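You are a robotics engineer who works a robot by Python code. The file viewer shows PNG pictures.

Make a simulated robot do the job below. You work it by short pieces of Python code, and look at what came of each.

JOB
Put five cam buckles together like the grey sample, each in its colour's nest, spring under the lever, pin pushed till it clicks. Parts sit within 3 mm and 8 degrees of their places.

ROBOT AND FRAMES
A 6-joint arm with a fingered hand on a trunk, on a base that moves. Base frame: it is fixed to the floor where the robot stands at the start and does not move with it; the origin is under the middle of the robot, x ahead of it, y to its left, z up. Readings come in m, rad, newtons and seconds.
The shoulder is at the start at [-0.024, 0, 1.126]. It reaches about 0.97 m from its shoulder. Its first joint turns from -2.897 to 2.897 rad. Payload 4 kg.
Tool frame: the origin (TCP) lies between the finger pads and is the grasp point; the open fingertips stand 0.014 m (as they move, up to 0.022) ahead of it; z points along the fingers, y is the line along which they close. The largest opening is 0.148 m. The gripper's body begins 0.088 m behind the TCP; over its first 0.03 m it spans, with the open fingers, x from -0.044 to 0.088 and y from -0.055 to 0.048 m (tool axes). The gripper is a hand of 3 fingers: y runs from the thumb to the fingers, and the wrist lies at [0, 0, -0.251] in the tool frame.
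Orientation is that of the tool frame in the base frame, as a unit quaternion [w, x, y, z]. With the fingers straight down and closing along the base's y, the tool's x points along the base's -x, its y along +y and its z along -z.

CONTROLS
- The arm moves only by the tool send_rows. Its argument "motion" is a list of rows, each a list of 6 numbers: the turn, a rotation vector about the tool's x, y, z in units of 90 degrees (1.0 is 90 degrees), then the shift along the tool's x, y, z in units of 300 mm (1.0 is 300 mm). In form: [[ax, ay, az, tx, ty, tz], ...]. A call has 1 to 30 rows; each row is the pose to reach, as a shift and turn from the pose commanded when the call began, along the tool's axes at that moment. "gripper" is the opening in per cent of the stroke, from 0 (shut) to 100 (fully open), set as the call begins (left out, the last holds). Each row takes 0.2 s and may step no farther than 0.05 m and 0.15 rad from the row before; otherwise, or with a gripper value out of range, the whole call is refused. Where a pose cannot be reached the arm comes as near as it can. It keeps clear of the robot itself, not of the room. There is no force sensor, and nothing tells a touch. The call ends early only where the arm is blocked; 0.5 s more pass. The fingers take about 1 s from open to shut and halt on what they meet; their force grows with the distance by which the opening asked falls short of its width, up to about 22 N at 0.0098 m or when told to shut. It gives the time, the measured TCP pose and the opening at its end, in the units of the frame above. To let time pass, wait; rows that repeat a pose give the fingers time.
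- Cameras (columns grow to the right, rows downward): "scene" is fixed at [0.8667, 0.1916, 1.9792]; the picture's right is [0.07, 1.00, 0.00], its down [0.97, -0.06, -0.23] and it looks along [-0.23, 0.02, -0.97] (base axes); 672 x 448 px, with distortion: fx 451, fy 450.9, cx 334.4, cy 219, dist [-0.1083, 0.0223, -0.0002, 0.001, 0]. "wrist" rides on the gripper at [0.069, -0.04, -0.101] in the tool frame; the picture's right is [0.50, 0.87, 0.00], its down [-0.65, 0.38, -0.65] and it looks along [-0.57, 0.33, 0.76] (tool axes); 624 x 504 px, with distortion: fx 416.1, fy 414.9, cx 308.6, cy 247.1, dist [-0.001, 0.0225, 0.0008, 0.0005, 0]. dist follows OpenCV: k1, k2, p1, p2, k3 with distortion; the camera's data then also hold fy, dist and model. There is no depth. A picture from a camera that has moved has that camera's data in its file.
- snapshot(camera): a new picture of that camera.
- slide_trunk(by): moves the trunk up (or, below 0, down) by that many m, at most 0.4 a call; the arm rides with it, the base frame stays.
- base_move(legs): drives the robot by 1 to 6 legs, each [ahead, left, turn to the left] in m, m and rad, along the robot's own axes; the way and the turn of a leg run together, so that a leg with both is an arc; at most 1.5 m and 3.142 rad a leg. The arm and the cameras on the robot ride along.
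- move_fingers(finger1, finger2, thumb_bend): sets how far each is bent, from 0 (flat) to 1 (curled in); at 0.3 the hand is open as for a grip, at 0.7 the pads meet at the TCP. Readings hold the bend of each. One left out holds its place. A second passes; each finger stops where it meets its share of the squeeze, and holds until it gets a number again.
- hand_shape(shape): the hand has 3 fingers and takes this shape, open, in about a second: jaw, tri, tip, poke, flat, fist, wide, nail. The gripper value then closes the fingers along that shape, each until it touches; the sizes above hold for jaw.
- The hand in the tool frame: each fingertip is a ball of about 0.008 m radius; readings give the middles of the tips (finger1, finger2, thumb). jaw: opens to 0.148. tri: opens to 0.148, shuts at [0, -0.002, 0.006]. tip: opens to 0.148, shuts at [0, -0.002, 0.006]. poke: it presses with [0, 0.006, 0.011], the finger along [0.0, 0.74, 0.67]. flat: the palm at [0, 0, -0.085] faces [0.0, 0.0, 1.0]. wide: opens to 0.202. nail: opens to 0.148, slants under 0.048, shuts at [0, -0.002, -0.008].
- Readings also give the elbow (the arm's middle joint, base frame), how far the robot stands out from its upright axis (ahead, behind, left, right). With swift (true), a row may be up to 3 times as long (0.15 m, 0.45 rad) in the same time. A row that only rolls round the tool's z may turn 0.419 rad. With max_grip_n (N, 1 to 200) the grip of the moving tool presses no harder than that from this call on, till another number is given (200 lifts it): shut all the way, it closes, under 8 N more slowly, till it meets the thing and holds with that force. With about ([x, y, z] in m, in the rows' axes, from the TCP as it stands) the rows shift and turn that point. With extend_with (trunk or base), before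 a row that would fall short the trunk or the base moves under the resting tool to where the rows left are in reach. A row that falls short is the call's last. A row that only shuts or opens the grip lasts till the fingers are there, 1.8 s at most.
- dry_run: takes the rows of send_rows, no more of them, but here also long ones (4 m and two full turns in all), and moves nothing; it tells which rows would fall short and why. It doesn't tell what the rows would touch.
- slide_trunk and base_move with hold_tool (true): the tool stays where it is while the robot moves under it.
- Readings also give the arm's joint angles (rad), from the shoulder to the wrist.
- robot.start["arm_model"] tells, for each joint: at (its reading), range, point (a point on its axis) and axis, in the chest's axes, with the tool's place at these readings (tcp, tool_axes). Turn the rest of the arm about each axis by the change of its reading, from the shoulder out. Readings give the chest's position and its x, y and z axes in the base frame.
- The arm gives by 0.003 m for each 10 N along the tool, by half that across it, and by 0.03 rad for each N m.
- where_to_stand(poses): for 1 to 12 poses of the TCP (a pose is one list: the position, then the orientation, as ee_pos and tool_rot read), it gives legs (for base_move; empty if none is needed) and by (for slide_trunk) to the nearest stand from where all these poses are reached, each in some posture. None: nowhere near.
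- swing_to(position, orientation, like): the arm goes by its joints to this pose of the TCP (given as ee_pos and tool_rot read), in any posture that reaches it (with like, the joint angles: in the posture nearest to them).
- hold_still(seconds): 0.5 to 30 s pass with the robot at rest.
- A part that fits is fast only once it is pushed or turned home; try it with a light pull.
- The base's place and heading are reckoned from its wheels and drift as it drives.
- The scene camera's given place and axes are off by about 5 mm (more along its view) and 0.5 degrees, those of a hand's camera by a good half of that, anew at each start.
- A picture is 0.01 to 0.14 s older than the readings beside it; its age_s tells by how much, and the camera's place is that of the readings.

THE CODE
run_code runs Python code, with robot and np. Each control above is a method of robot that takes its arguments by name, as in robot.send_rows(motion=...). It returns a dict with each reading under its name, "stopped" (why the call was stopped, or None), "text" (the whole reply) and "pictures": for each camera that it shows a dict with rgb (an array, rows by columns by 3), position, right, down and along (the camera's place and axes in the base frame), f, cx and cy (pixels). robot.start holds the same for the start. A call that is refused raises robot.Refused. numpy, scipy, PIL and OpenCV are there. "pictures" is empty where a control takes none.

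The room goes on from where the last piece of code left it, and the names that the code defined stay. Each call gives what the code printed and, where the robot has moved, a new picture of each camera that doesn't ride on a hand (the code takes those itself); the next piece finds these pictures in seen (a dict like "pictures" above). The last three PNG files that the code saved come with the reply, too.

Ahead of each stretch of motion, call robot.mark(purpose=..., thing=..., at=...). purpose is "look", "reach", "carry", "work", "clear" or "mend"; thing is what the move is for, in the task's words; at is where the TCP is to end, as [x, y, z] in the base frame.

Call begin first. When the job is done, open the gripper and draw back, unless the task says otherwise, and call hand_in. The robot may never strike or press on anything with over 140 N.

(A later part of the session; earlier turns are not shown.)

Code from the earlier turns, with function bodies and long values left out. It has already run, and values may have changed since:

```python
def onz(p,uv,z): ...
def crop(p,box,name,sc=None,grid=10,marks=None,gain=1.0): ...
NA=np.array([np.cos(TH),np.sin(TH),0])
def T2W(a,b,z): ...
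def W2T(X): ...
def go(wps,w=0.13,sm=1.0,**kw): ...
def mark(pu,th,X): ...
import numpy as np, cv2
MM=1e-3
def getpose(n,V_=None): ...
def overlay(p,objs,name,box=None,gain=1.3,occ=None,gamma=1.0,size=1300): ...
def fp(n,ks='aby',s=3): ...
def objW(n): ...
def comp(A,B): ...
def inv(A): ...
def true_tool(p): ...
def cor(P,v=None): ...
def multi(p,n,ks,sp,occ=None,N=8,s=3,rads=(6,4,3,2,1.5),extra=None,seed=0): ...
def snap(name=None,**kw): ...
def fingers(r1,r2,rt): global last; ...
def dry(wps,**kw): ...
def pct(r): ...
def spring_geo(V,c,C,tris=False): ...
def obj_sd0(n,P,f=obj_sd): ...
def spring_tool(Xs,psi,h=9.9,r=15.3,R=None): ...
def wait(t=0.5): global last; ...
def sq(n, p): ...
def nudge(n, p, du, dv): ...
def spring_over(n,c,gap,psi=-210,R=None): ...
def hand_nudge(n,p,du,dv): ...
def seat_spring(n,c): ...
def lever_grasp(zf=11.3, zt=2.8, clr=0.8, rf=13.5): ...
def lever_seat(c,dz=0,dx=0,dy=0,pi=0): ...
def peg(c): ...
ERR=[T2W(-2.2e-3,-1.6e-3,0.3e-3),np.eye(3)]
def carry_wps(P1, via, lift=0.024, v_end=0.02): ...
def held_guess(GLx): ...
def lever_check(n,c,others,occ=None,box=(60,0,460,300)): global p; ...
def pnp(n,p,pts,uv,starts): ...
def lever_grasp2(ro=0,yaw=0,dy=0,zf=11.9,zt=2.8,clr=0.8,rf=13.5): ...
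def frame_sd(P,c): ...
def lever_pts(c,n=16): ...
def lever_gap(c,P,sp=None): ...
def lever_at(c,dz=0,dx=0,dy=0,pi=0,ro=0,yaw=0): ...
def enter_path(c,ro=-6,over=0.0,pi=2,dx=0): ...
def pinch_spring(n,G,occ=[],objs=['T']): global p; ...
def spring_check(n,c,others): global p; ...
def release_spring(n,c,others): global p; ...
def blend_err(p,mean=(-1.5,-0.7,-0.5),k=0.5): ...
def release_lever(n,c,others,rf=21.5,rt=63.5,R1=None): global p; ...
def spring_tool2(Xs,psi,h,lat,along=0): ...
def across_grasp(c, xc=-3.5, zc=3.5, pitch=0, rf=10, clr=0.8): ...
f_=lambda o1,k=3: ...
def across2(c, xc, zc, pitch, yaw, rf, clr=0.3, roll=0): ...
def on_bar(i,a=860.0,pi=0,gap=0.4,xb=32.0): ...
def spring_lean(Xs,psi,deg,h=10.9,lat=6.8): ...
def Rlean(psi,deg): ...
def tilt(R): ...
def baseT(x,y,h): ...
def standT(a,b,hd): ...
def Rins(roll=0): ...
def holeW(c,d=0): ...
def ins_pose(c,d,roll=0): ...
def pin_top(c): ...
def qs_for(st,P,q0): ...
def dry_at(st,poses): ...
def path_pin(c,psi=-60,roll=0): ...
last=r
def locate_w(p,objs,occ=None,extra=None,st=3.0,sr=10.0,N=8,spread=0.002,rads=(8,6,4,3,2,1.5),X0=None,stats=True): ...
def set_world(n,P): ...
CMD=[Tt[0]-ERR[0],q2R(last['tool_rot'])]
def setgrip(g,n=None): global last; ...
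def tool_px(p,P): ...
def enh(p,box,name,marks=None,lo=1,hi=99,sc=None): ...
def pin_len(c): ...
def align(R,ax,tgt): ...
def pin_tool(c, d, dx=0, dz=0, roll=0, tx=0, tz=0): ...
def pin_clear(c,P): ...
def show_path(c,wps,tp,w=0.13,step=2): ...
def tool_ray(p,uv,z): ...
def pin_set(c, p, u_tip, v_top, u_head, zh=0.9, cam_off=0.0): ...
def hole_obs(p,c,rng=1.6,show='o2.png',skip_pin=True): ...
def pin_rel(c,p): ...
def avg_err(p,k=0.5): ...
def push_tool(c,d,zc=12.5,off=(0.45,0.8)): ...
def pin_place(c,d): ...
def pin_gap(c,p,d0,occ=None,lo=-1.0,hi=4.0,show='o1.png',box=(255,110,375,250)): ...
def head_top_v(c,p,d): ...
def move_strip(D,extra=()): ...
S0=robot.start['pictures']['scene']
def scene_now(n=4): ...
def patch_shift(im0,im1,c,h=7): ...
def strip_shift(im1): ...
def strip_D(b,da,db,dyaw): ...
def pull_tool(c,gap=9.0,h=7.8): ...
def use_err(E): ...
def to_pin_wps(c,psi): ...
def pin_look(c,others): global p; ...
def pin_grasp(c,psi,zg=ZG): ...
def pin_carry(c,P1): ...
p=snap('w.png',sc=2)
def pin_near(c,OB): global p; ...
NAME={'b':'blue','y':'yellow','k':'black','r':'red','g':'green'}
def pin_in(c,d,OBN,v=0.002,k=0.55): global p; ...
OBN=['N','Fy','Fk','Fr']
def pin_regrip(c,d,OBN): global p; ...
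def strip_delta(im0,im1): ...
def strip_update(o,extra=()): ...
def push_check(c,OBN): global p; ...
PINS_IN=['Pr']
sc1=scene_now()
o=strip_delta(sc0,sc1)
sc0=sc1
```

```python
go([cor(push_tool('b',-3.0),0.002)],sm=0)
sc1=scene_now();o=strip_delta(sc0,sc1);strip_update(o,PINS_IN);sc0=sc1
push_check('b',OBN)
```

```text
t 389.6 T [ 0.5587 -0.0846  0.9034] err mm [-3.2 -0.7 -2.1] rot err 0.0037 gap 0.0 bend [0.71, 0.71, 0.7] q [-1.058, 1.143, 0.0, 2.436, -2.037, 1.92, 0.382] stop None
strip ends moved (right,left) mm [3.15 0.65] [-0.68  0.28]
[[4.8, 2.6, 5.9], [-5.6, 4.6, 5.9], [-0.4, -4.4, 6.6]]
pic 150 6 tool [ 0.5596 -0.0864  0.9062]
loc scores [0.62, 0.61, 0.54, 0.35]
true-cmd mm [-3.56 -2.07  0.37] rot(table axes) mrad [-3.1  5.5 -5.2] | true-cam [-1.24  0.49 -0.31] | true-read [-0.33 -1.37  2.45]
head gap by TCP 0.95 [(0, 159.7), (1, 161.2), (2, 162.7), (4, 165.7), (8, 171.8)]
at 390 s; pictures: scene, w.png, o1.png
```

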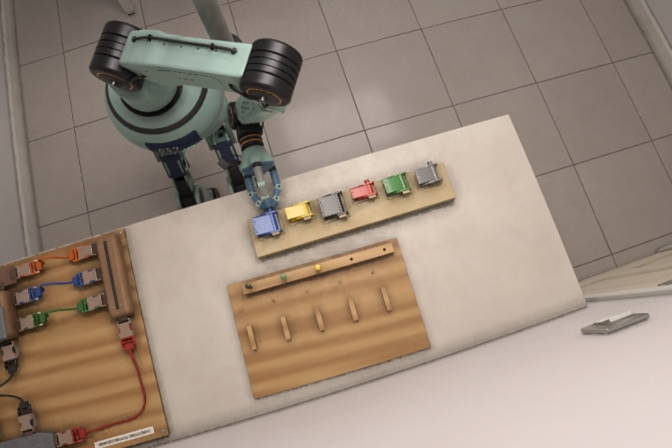

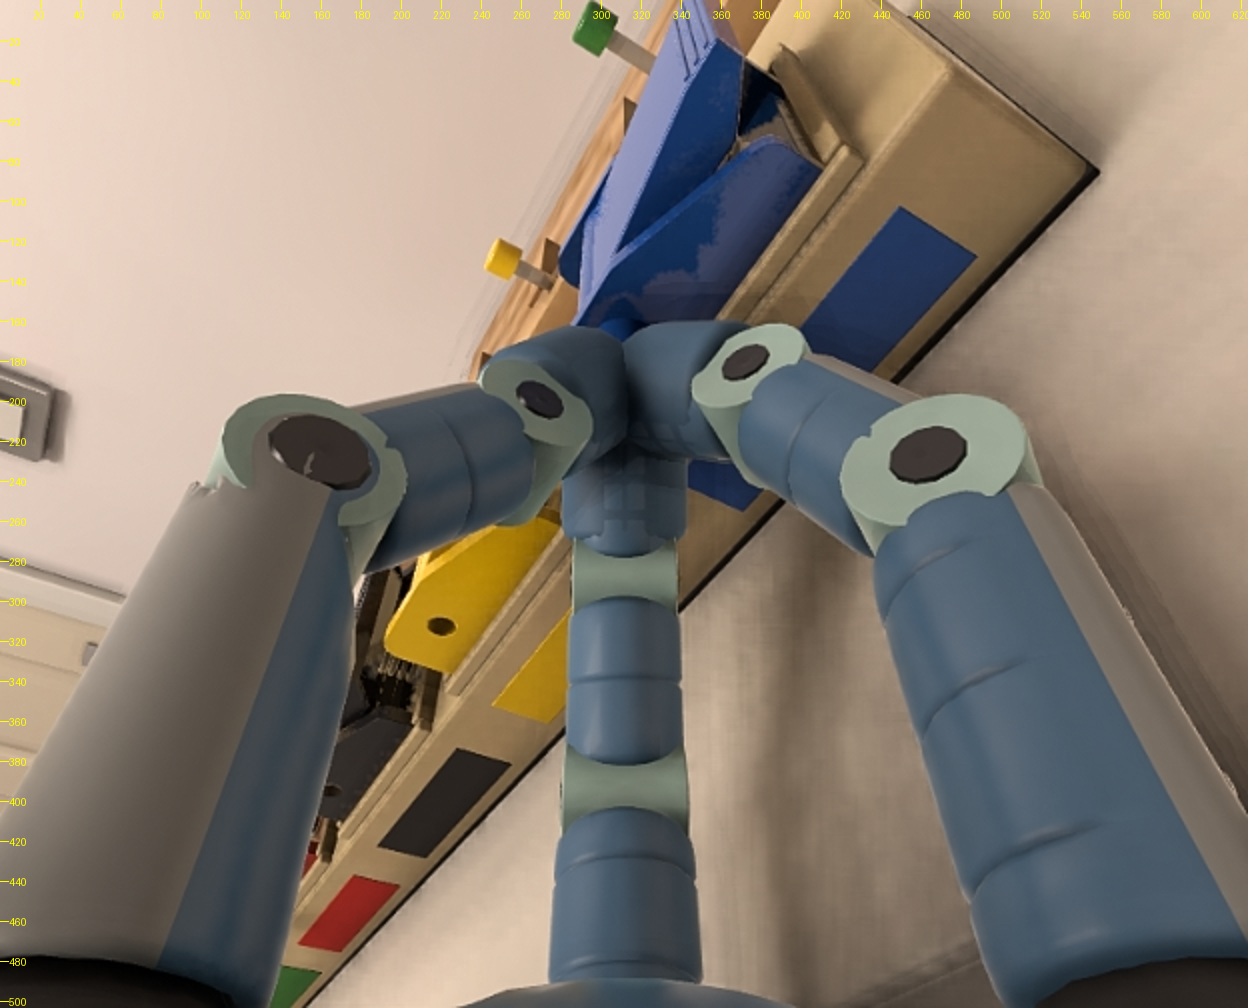

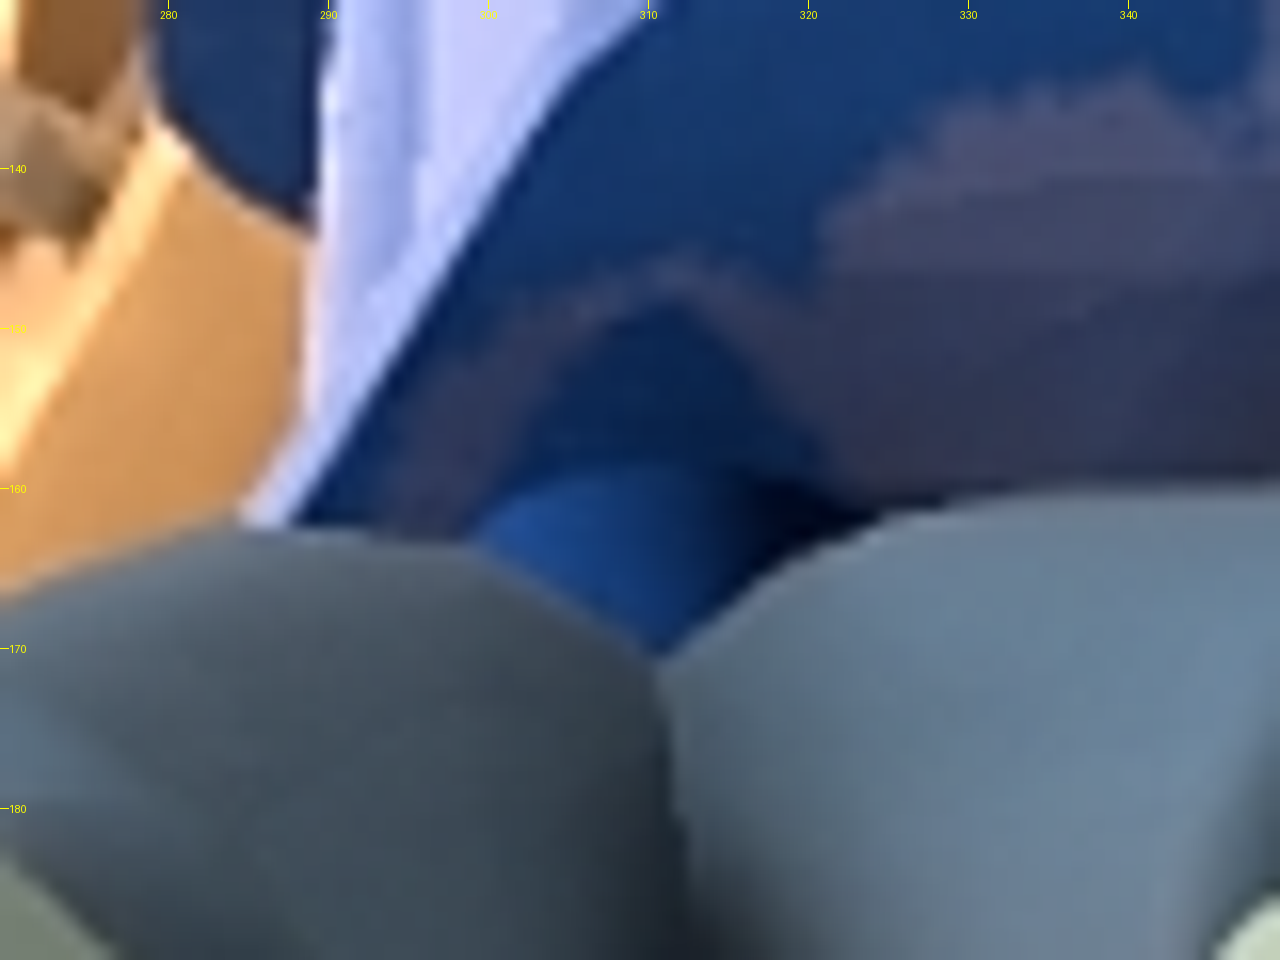

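```python
def pin_open_look(c,OBN,back=0.007):
    global p
    go([(CMD[0]-NA*back,CMD[1],0.003)],sm=0,gripper=pct(19.5))
    p=snap('w.png',sc=2)
    locate_w(p,OBN+['F'+c],['P'+c,'L'+c],st=2,sr=4,N=5,spread=0.001,extra={**fp('F'+c,'aby',0.5)},stats=False)
    pin_place(c,0)
    overlay(p,['F'+c,'N','P'+c],'o1.png',box=(265,115,365,215),gamma=0.6,gain=1.1)
    enh(p,(280,130,345,205),'o2.png',lo=0.5,hi=90)
pin_open_look('b',OBN)
```

```text
t 390.8 T [ 0.5539 -0.0858  0.904 ] err mm [-0.9 -1.9 -1.5] rot err 0.0029 gap 0.0238 bend [0.64, 0.64, 0.63] q [-1.075, 1.15, 0.0, 2.442, -2.014, 1.92, 0.398] stop None
pic 151 6 tool [ 0.5531 -0.086   0.9055]
loc scores [0.62, 0.62, 0.59, 0.54, 0.4]
true-cmd mm [-3.38 -2.51  0.47] rot(table axes) mrad [-3.3  3.7 -5.6] | true-cam [-1.6  -0.41  0.4 ] | true-read [-2.43 -0.57  1.94]
at 391 s; pictures: scene, w.png, o1.png, o2.png
```

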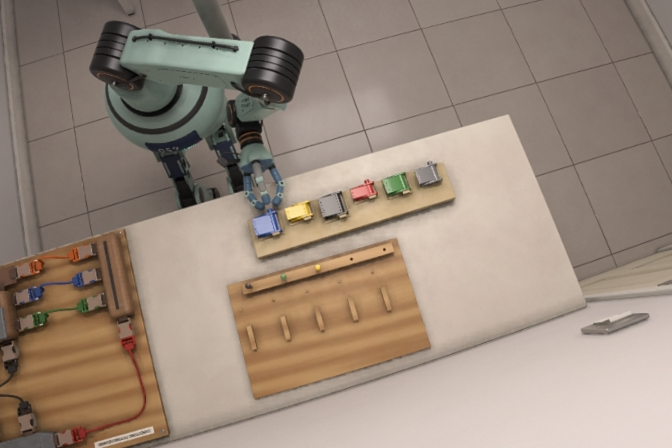

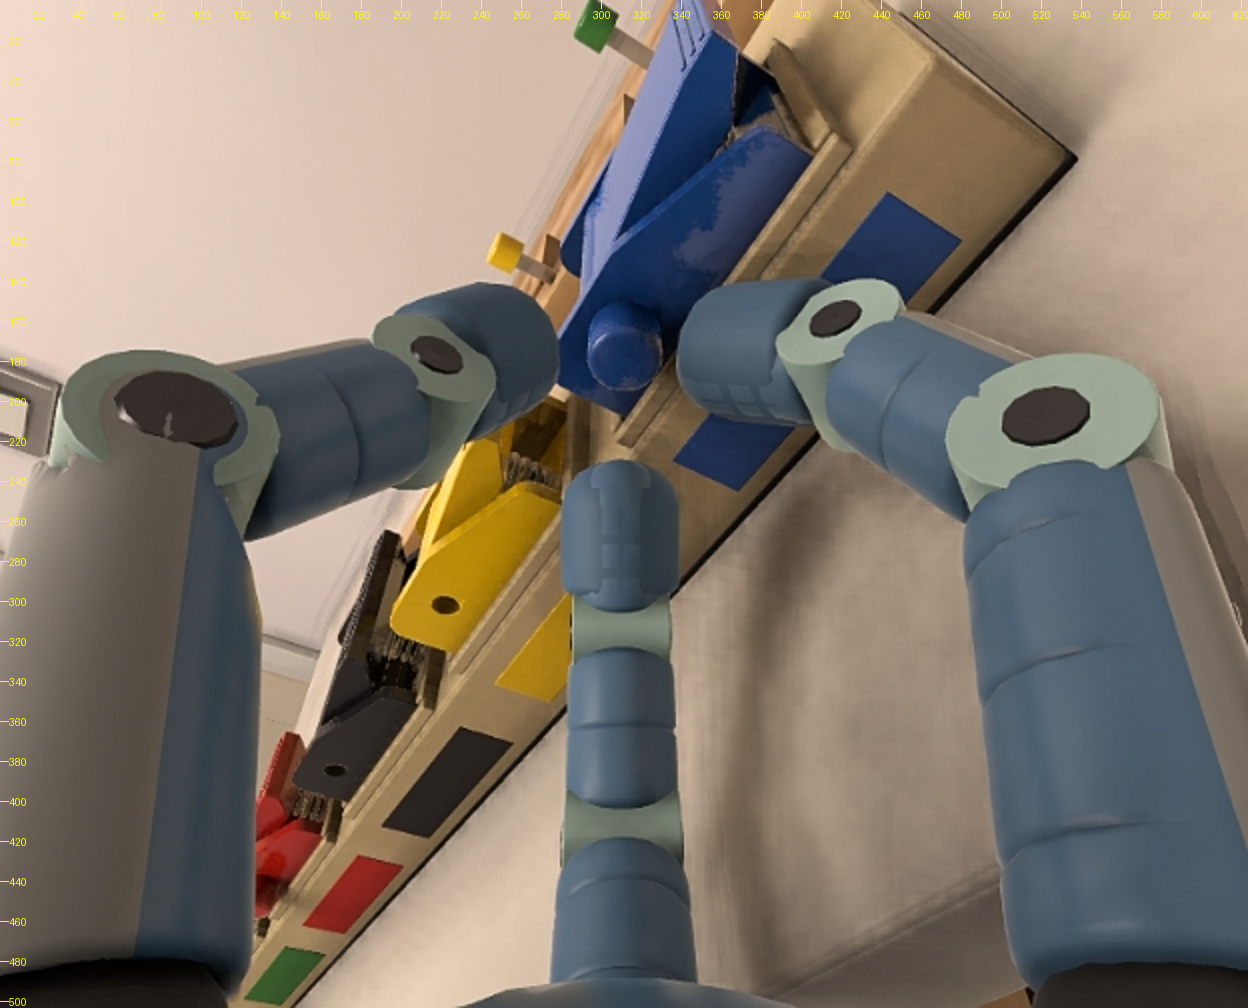

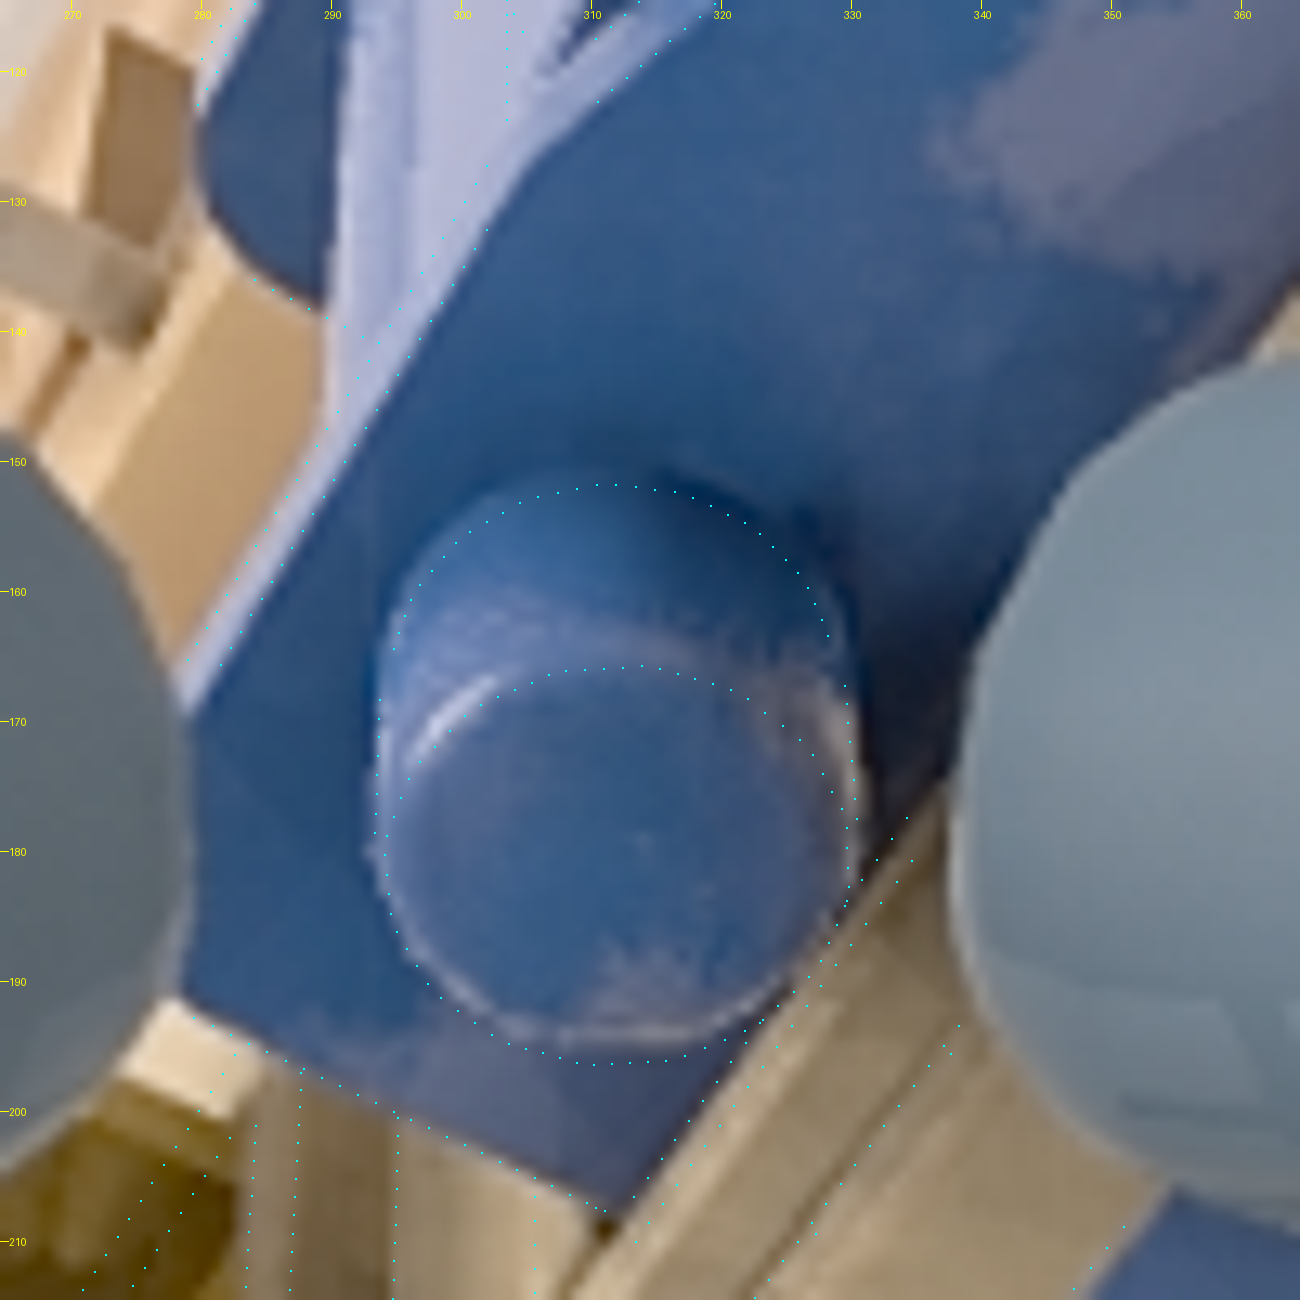

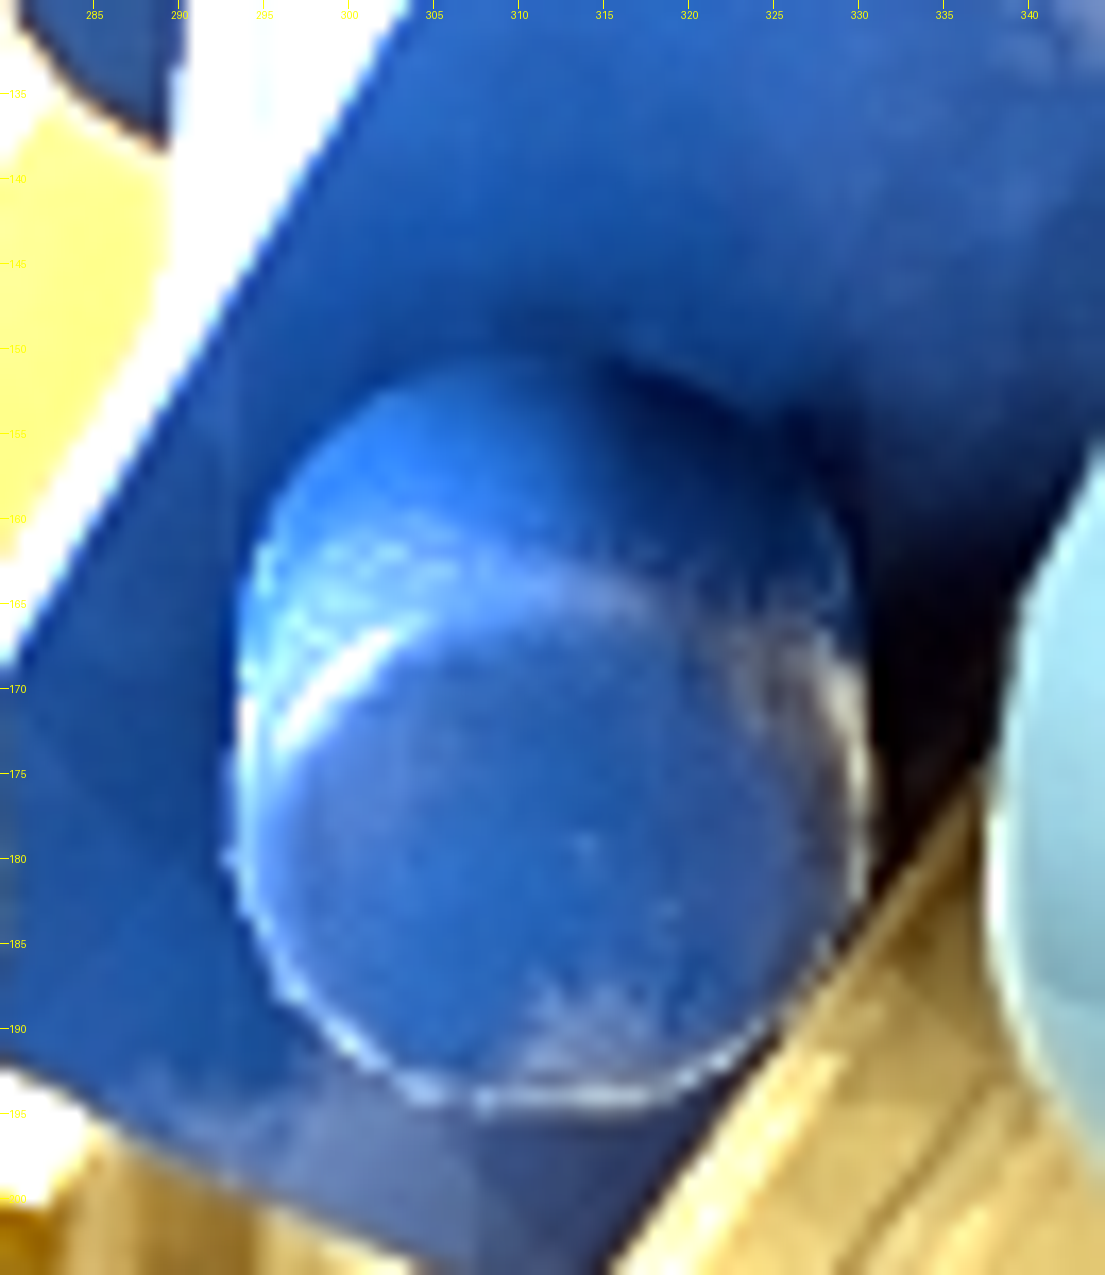

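```python
PINS_IN=['Pr','Pb']
def pin_pull(c,OBN):
    global p
    Pp=pull_tool(c)
    mark('work',NAME[c]+' pin',Pp[0])
    go([cor((Pp[0]-NA*0.008,Pp[1]),0.005),cor(Pp,0.004)],sm=0,max_grip_n=4)
    p0=snap('w0.png',sc=2)
    locate_w(p0,OBN+['F'+c],['P'+c],st=2,sr=4,N=4,spread=0.001,X0=CMD[0]+ERR[0],stats=False)
    D=comp(inv(true_tool(p0)),objW('P'+c));h=D[0]/MM;print('head top in tool',h.round(2));p=p0
    if not(abs(h[0]-0.45)<1.5 and 6.3<h[1]<10 and h[2]<5.3): print('not pinching');return
    pull2(c,OBN)
def pull2(c,OBN):
    global p
    f0=getpose('F'+c).copy()
    fingers(8,8,None)
    go([(CMD[0]-NA*0.003,CMD[1],0.00075)],sm=0)
    print((np.array(last['fingertips'])/MM).round(1).tolist())
    p=snap('w.png',sc=2)
    locate_w(p,OBN,['P'+c,'F'+c,'L'+c],st=2,sr=4,N=4,spread=0.001,X0=CMD[0]+ERR[0],stats=False)
    F0=objW('F'+c)
    multi(p,'F'+c,'abzyr',[.8,.3,.3,.5,1],occ=['P'+c,'L'+c,'N'],N=6,s=1.5,rads=(4,3,2,1.5));print('frame moved',(getpose('F'+c)-f0).round(2))
    set_world('L'+c,comp(comp(objW('F'+c),inv(F0)),objW('L'+c)))
    pin_place(c,0)
    overlay(p,['F'+c,'N','P'+c,'L'+c],'o1.png',box=(270,90,450,260),gamma=0.65,gain=1.1)
move_strip(strip_D(-0.087,0.9,0,0.1),extra=PINS_IN)
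ERR[0]=T2W(-2.3e-3,-2.3e-3,0.4e-3)
pin_pull('b',OBN)
```

```text
t 392.3 T [ 0.5692 -0.0856  0.9118] err mm [-2.1 -2.  -1.2] rot err 0.0041 gap 0.0241 bend [0.64, 0.64, 0.63] q [-1.021, 1.114, 0.0, 2.443, -2.086, 1.927, 0.351] stop None
pic 152 6 tool [ 0.5684 -0.0859  0.9121]
loc scores [0.59, 0.59, 0.57, 0.4]
true-cmd mm [-2.63 -2.26  0.28] rot(table axes) mrad [-2.9  1.4 -5.8] | true-cam [ 0.24 -0.    1.18] | true-read [-0.57 -0.26  1.51]
head top in tool [0.44 8.5  4.93]
t 393.3 T [ 0.5692 -0.0857  0.9117] err mm [-2.1 -2.1 -1.3] rot err 0.0041 gap 0.0157 bend [0.66, 0.66, 0.63] q [-1.021, 1.114, 0.0, 2.445, -2.086, 1.927, 0.351] stop None
[[14.1, 7.7, 5.3], [-12.5, 8.1, 6.7], [-0.3, -19.7, 5.7]]
t 394.4 T [ 0.5683 -0.0855  0.9111] err mm [ 0.  -1.9 -1.9] rot err 0.0041 gap 0.0156 bend [0.66, 0.67, 0.63] q [-1.031, 1.115, 0.0, 2.445, -2.075, 1.925, 0.356] stop None
[[14.2, 6.7, 5.1], [-12.0, 7.6, 5.9], [-0.3, -19.7, 5.7]]
pic 153 6 tool [ 0.5668 -0.0838  0.912 ]
loc scores [0.58, 0.58, 0.58, 0.4]
true-cmd mm [-2.2  -1.69  0.29] rot(table axes) mrad [-3.4  3.2 -4.9] | true-cam [-0.71 -1.52  1.27] | true-read [-2.24  0.21  2.21]
Fb scores [np.float64(0.76), np.float64(0.74), np.float64(0.71), np.float64(0.7), np.float64(0.7), np.float64(0.35)] -> [610.38 -99.13 891.45  90.46   0.     0.18]
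frame moved [ 0.28  0.07 -0.07 -0.08  0.    0.18]
at 394 s; pictures: scene, w0.png, w.png, o1.png
```

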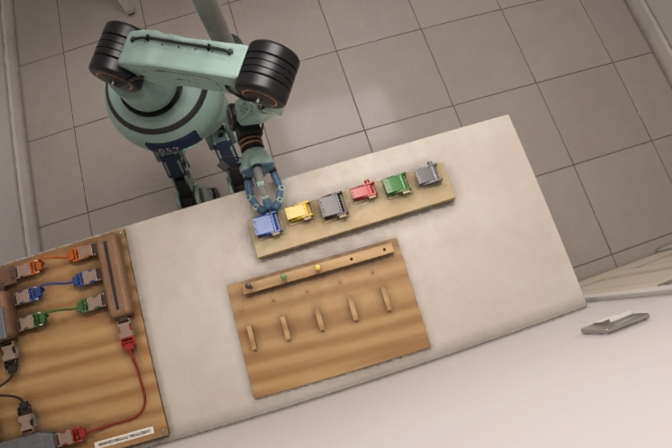

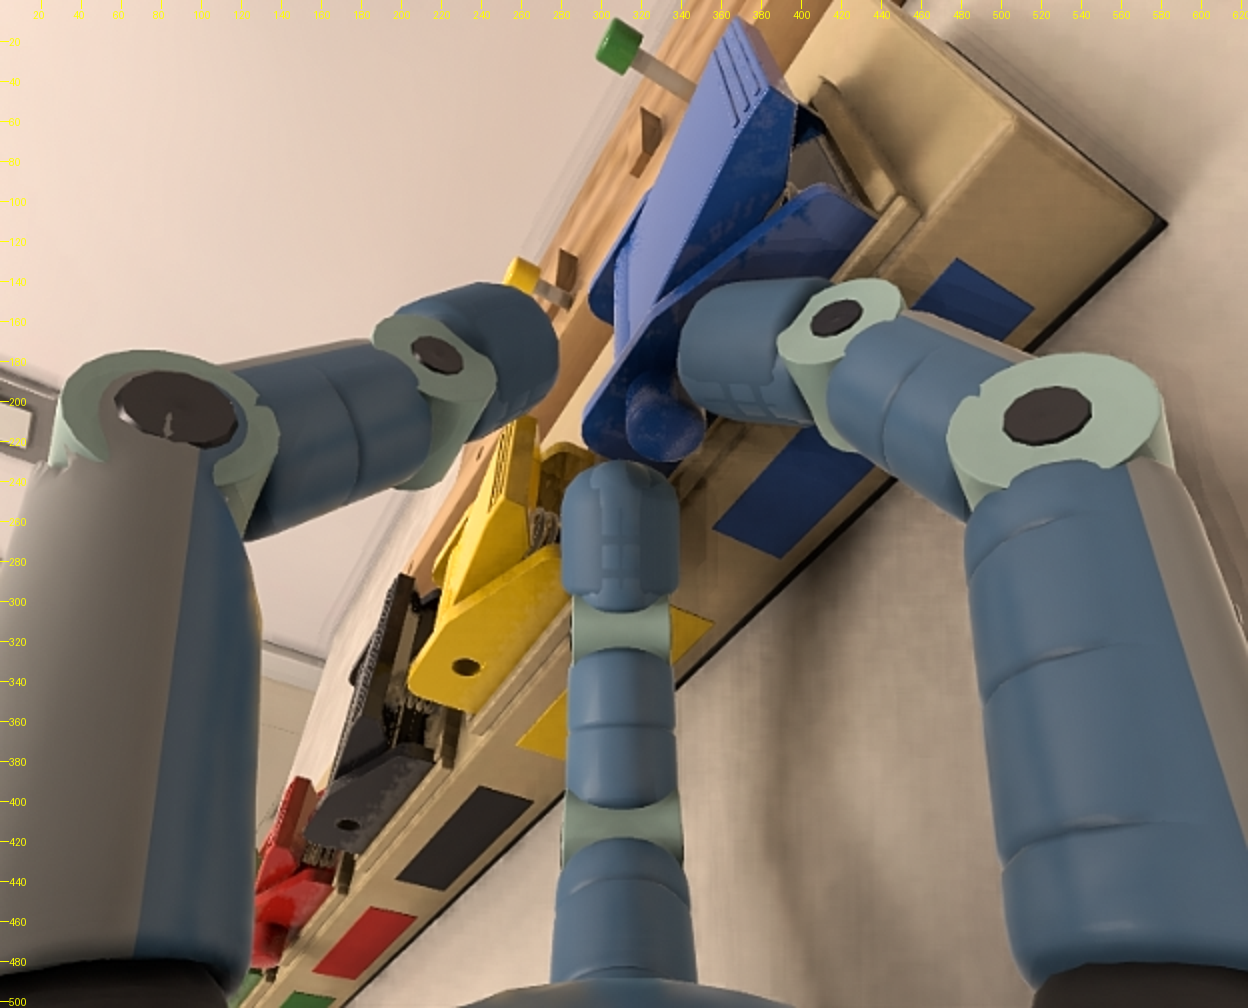

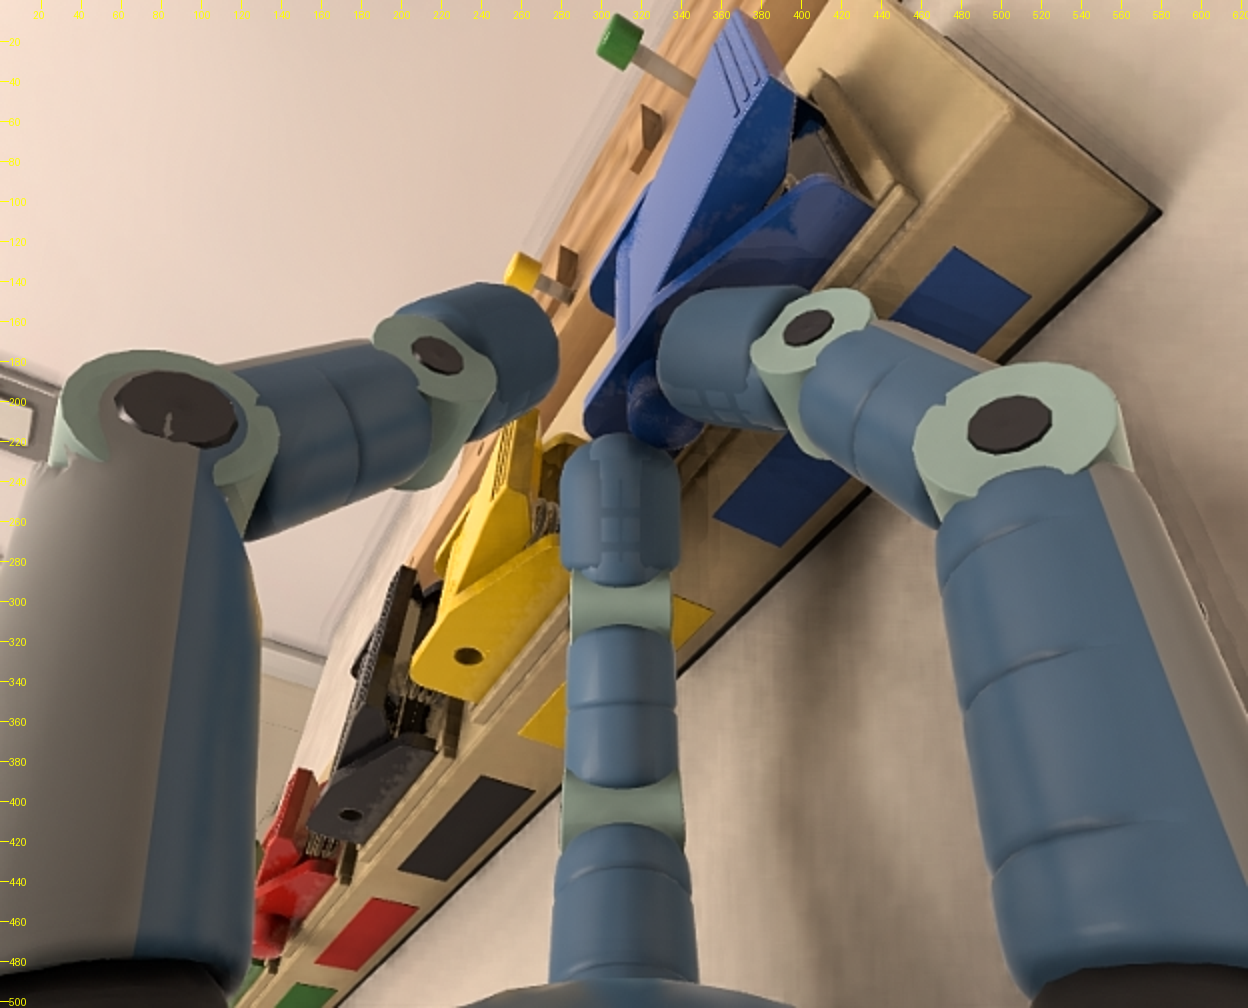

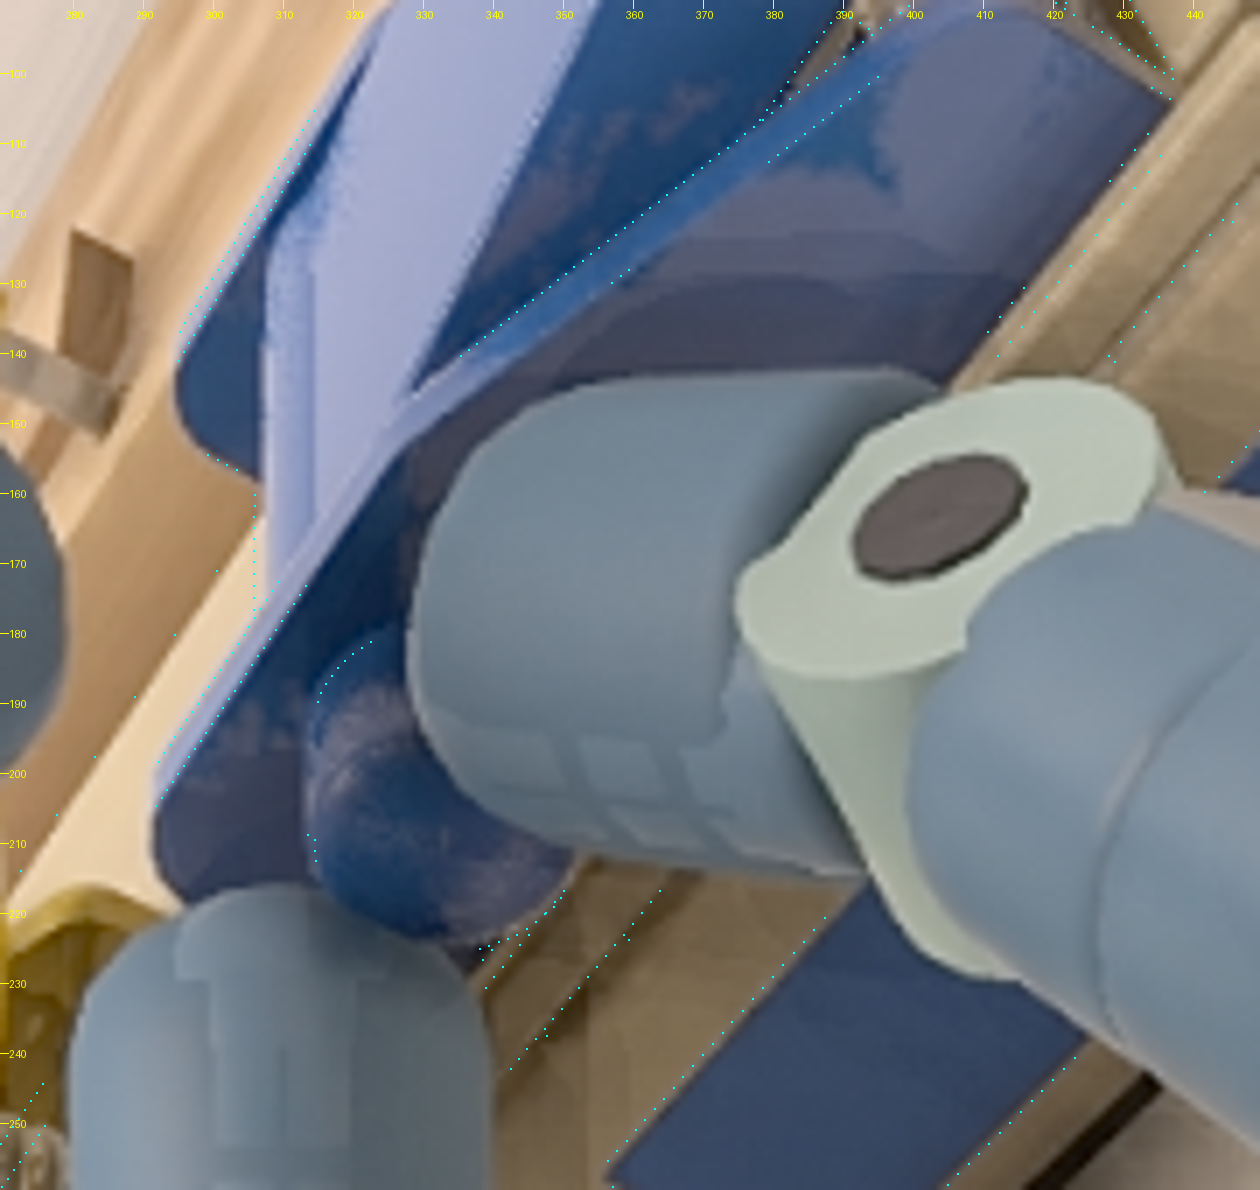

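```python
pull_tool.__defaults__=(7.3,7.6)
avg_err(p,0.4)
go([cor(pull_tool('b'),0.002)],sm=0,max_grip_n=9)
p=snap('w0.png',sc=2)
locate_w(p,OBN+['Fb'],['Pb'],st=2,sr=4,N=4,spread=0.001,X0=CMD[0]+ERR[0],stats=False)
D=comp(inv(true_tool(p)),objW('Pb'));print('head top in tool',(D[0]/MM).round(2),(np.array(last['fingertips'])/MM).round(1).tolist())
pull2('b',OBN)
```

```text
t 395.5 T [ 0.569  -0.0837  0.9115] err mm [-4.2  0.1 -1.4] rot err 0.0062 gap 0.0156 bend [0.65, 0.67, 0.63] q [-1.021, 1.112, 0.0, 2.447, -2.087, 1.927, 0.351] stop None
pic 154 6 tool [ 0.5672 -0.0846  0.9123]
loc scores [0.5, 0.43, 0.35, 0.35]
true-cmd mm [-4.93 -1.19 -0.14] rot(table axes) mrad [-7.7 -7.9 -5.1] | true-cam [ 1.1  -0.31  0.5 ] | true-read [-0.71 -1.28  1.28]
head top in tool [1.27 7.97 5.49] [[13.8, 7.2, 7.3], [-10.3, 5.7, 8.9], [-0.3, -19.7, 5.7]]
t 396.5 T [ 0.569  -0.0839  0.9116] err mm [-4.3 -0.2 -1.3] rot err 0.0047 gap 0.0148 bend [0.66, 0.67, 0.63] q [-1.021, 1.112, 0.0, 2.447, -2.087, 1.925, 0.351] stop None
[[13.2, 6.8, 7.3], [-11.9, 6.1, 6.0], [-0.3, -19.7, 5.7]]
t 397.5 T [ 0.5685 -0.084   0.9117] err mm [-1.7 -0.3 -1.2] rot err 0.0052 gap 0.0149 bend [0.66, 0.66, 0.63] q [-1.025, 1.114, 0.0, 2.447, -2.082, 1.927, 0.354] stop None
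[[13.2, 7.8, 8.3], [-12.2, 5.8, 7.9], [-0.3, -19.7, 5.7]]
pic 155 6 tool [ 0.5674 -0.0863  0.9128]
loc scores [0.58, 0.56, 0.56, 0.36]
true-cmd mm [-3.06 -2.45  0.48] rot(table axes) mrad [-5.5  0.6 -5.1] | true-cam [-0.21  0.12  0.63] | true-read [-1.34 -2.14  1.7 ]
Fb scores [np.float64(0.8), np.float64(0.8), np.float64(0.8), np.float64(0.72), np.float64(0.72), np.float64(0.6)] -> [610.36 -99.22 891.46  90.46   0.     0.18]
frame moved [-0.02 -0.08  0.01  0.    0.   -0.  ]
at 397 s; pictures: scene, w0.png, w.png, o1.png
```

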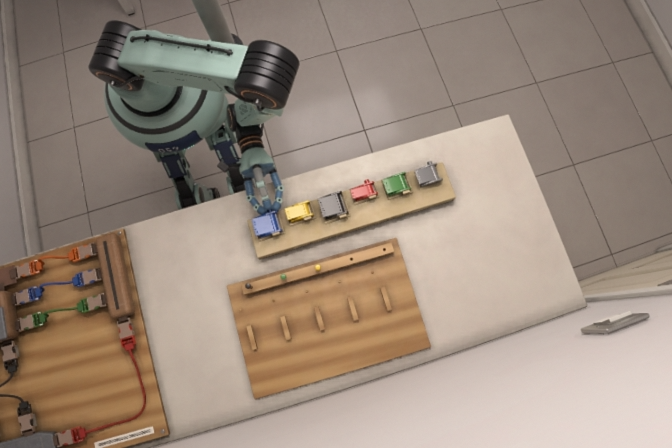

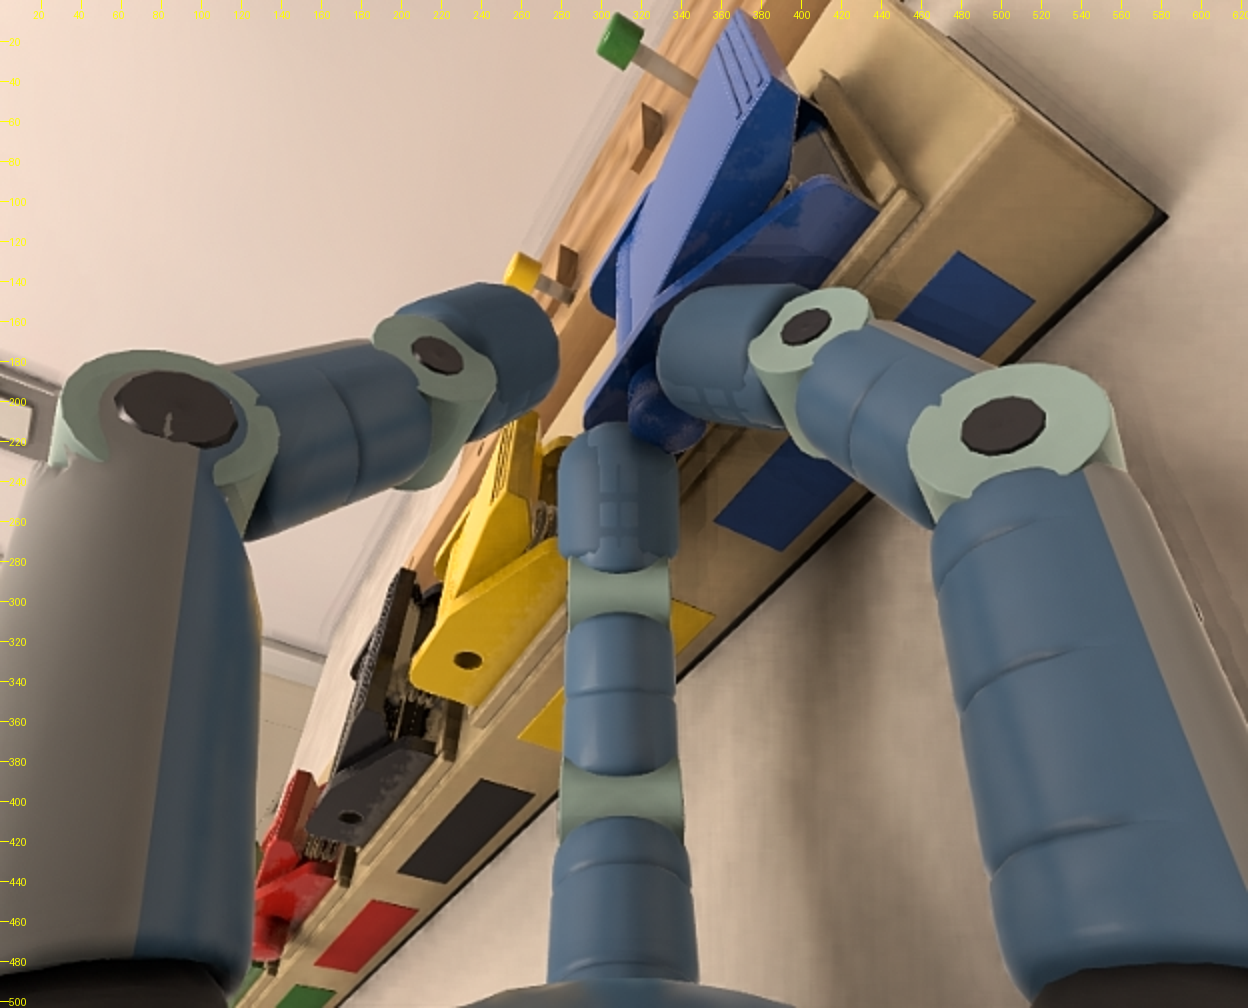

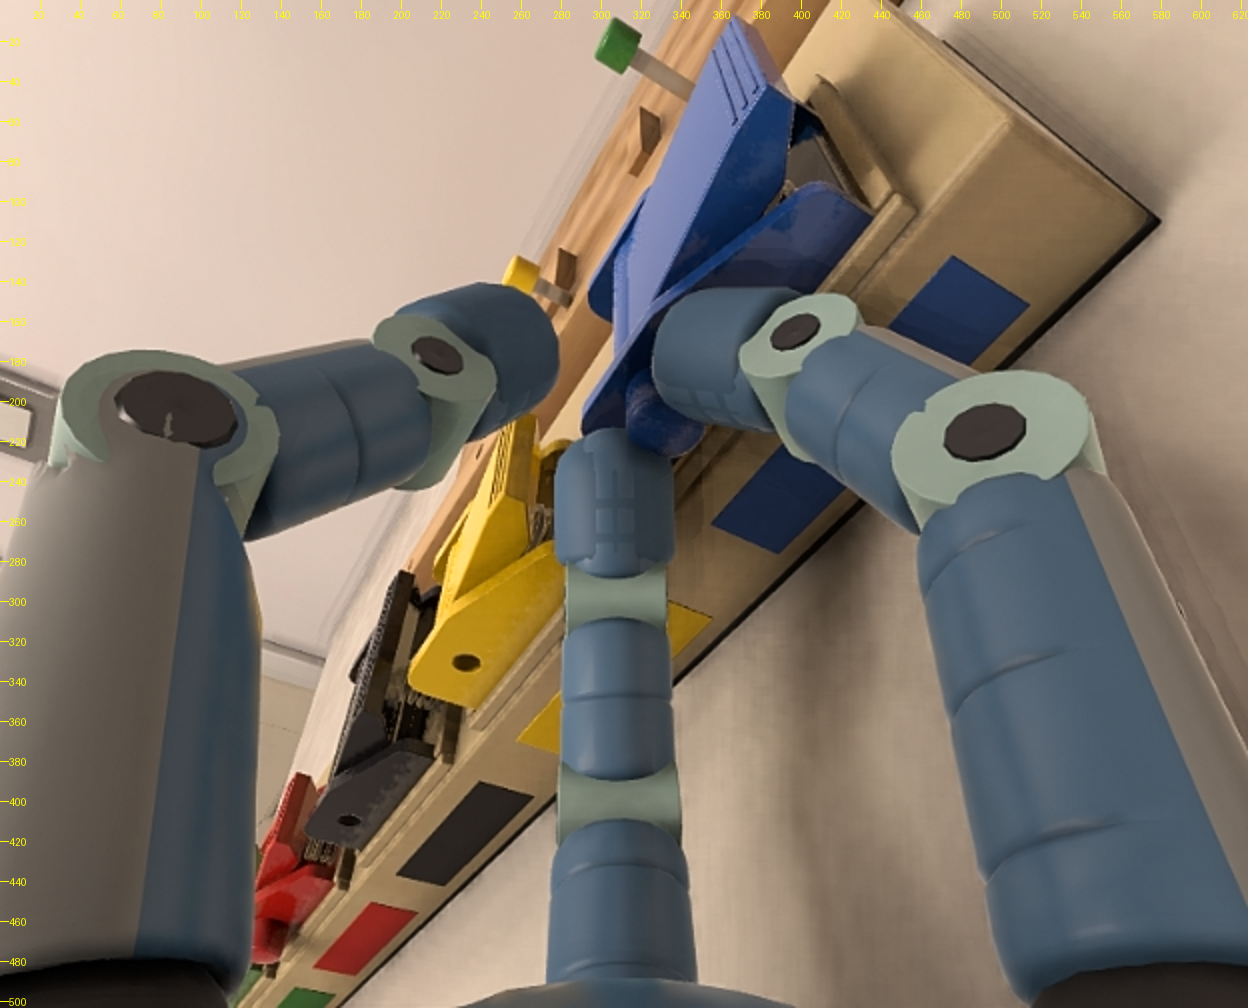

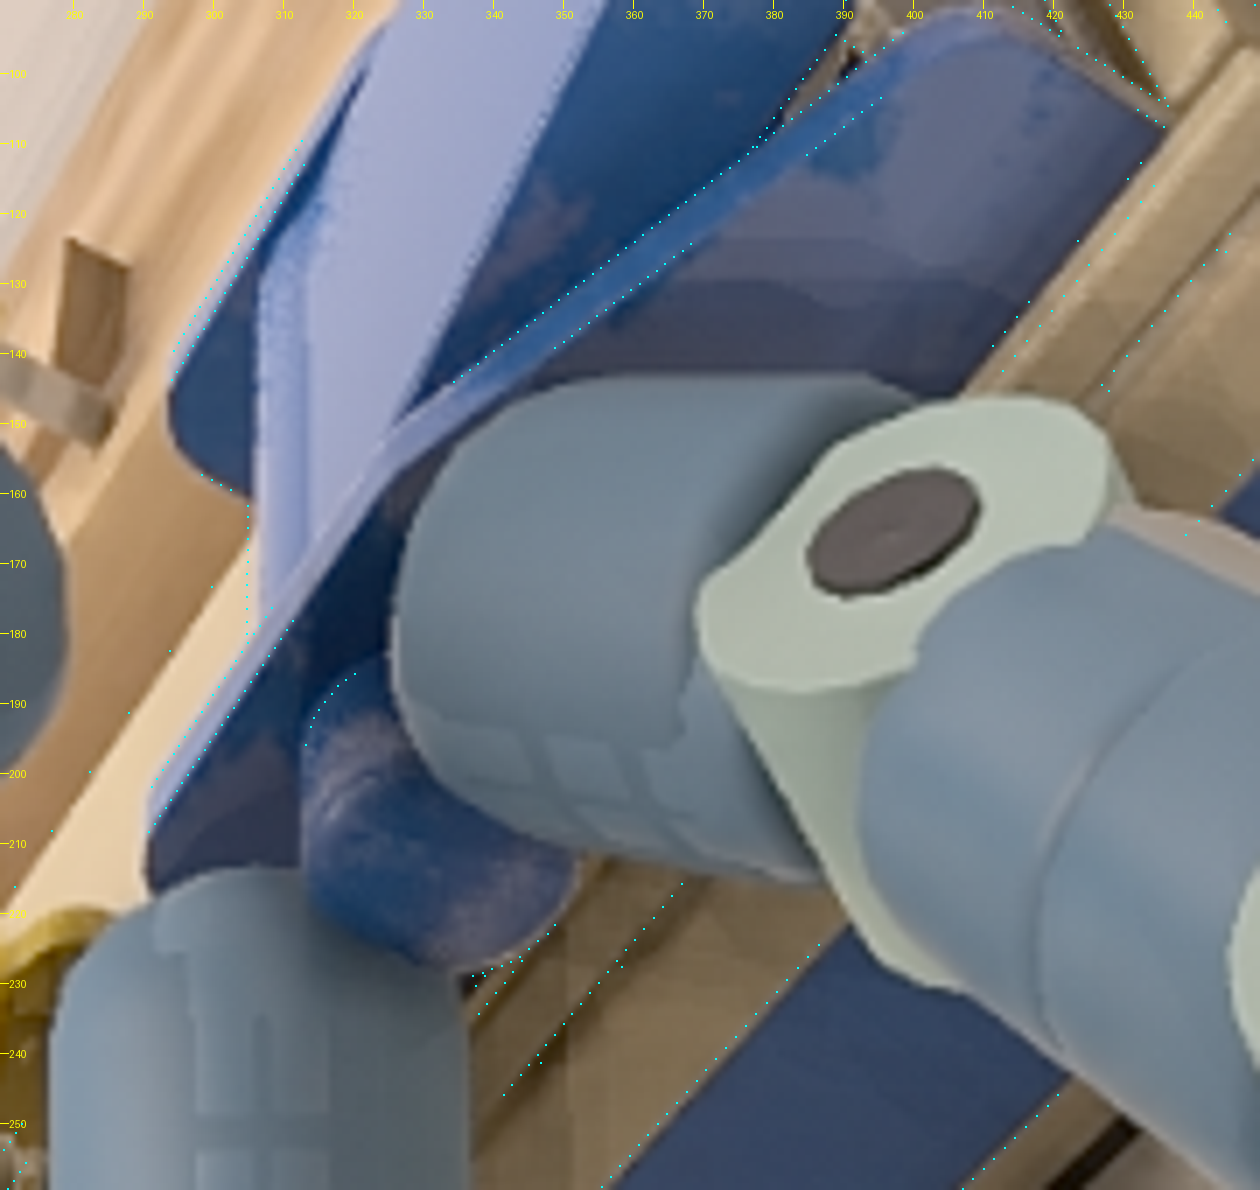

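```python
def pull3(c,OBN,dist=0.003):
    global p
    f0=getpose('F'+c).copy()
    go([(CMD[0]-NA*dist,CMD[1],0.001)],sm=0)
    print((np.array(last['fingertips'])/MM).round(1).tolist())
    p=snap('w.png',sc=2)
    locate_w(p,OBN,['P'+c,'F'+c,'L'+c],st=2,sr=4,N=4,spread=0.001,X0=CMD[0]+ERR[0],stats=False)
    F0=objW('F'+c)
    multi(p,'F'+c,'abzyr',[.8,.3,.3,.5,1],occ=['P'+c,'L'+c,'N'],N=6,s=1.5,rads=(4,3,2,1.5));print('frame moved',(getpose('F'+c)-f0).round(2))
    set_world('L'+c,comp(comp(objW('F'+c),inv(F0)),objW('L'+c)))
    pin_place(c,0)
    overlay(p,['F'+c,'N','P'+c,'L'+c],'o1.png',box=(270,90,450,260),gamma=0.65,gain=1.1)
pull3('b',OBN)
```

```text
t 398.2 T [ 0.5667 -0.0853  0.9128] err mm [-0.6 -1.5 -0.1] rot err 0.0052 gap 0.0153 bend [0.65, 0.66, 0.63] q [-1.031, 1.115, 0.0, 2.447, -2.073, 1.927, 0.36] stop None
[[13.2, 7.8, 8.3], [-13.2, 6.0, 8.0], [-0.3, -19.7, 5.7]]
pic 156 6 tool [ 0.5665 -0.087   0.912 ]
loc scores [0.58, 0.57, 0.56, 0.38]
true-cmd mm [-1.46 -2.21  0.51] rot(table axes) mrad [-5.3  0.2 -4.4] | true-cam [-0.71  1.09  1.4 ] | true-read [-0.9  -0.7   0.63]
Fb scores [np.float64(0.78), np.float64(0.77), np.float64(0.71), np.float64(0.7), np.float64(0.69), np.float64(0.53)] -> [610.43 -99.2  891.42  90.51   0.     0.24]
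frame moved [ 0.06  0.02 -0.04  0.05  0.    0.06]
at 398 s; pictures: scene, w.png, o1.png
```

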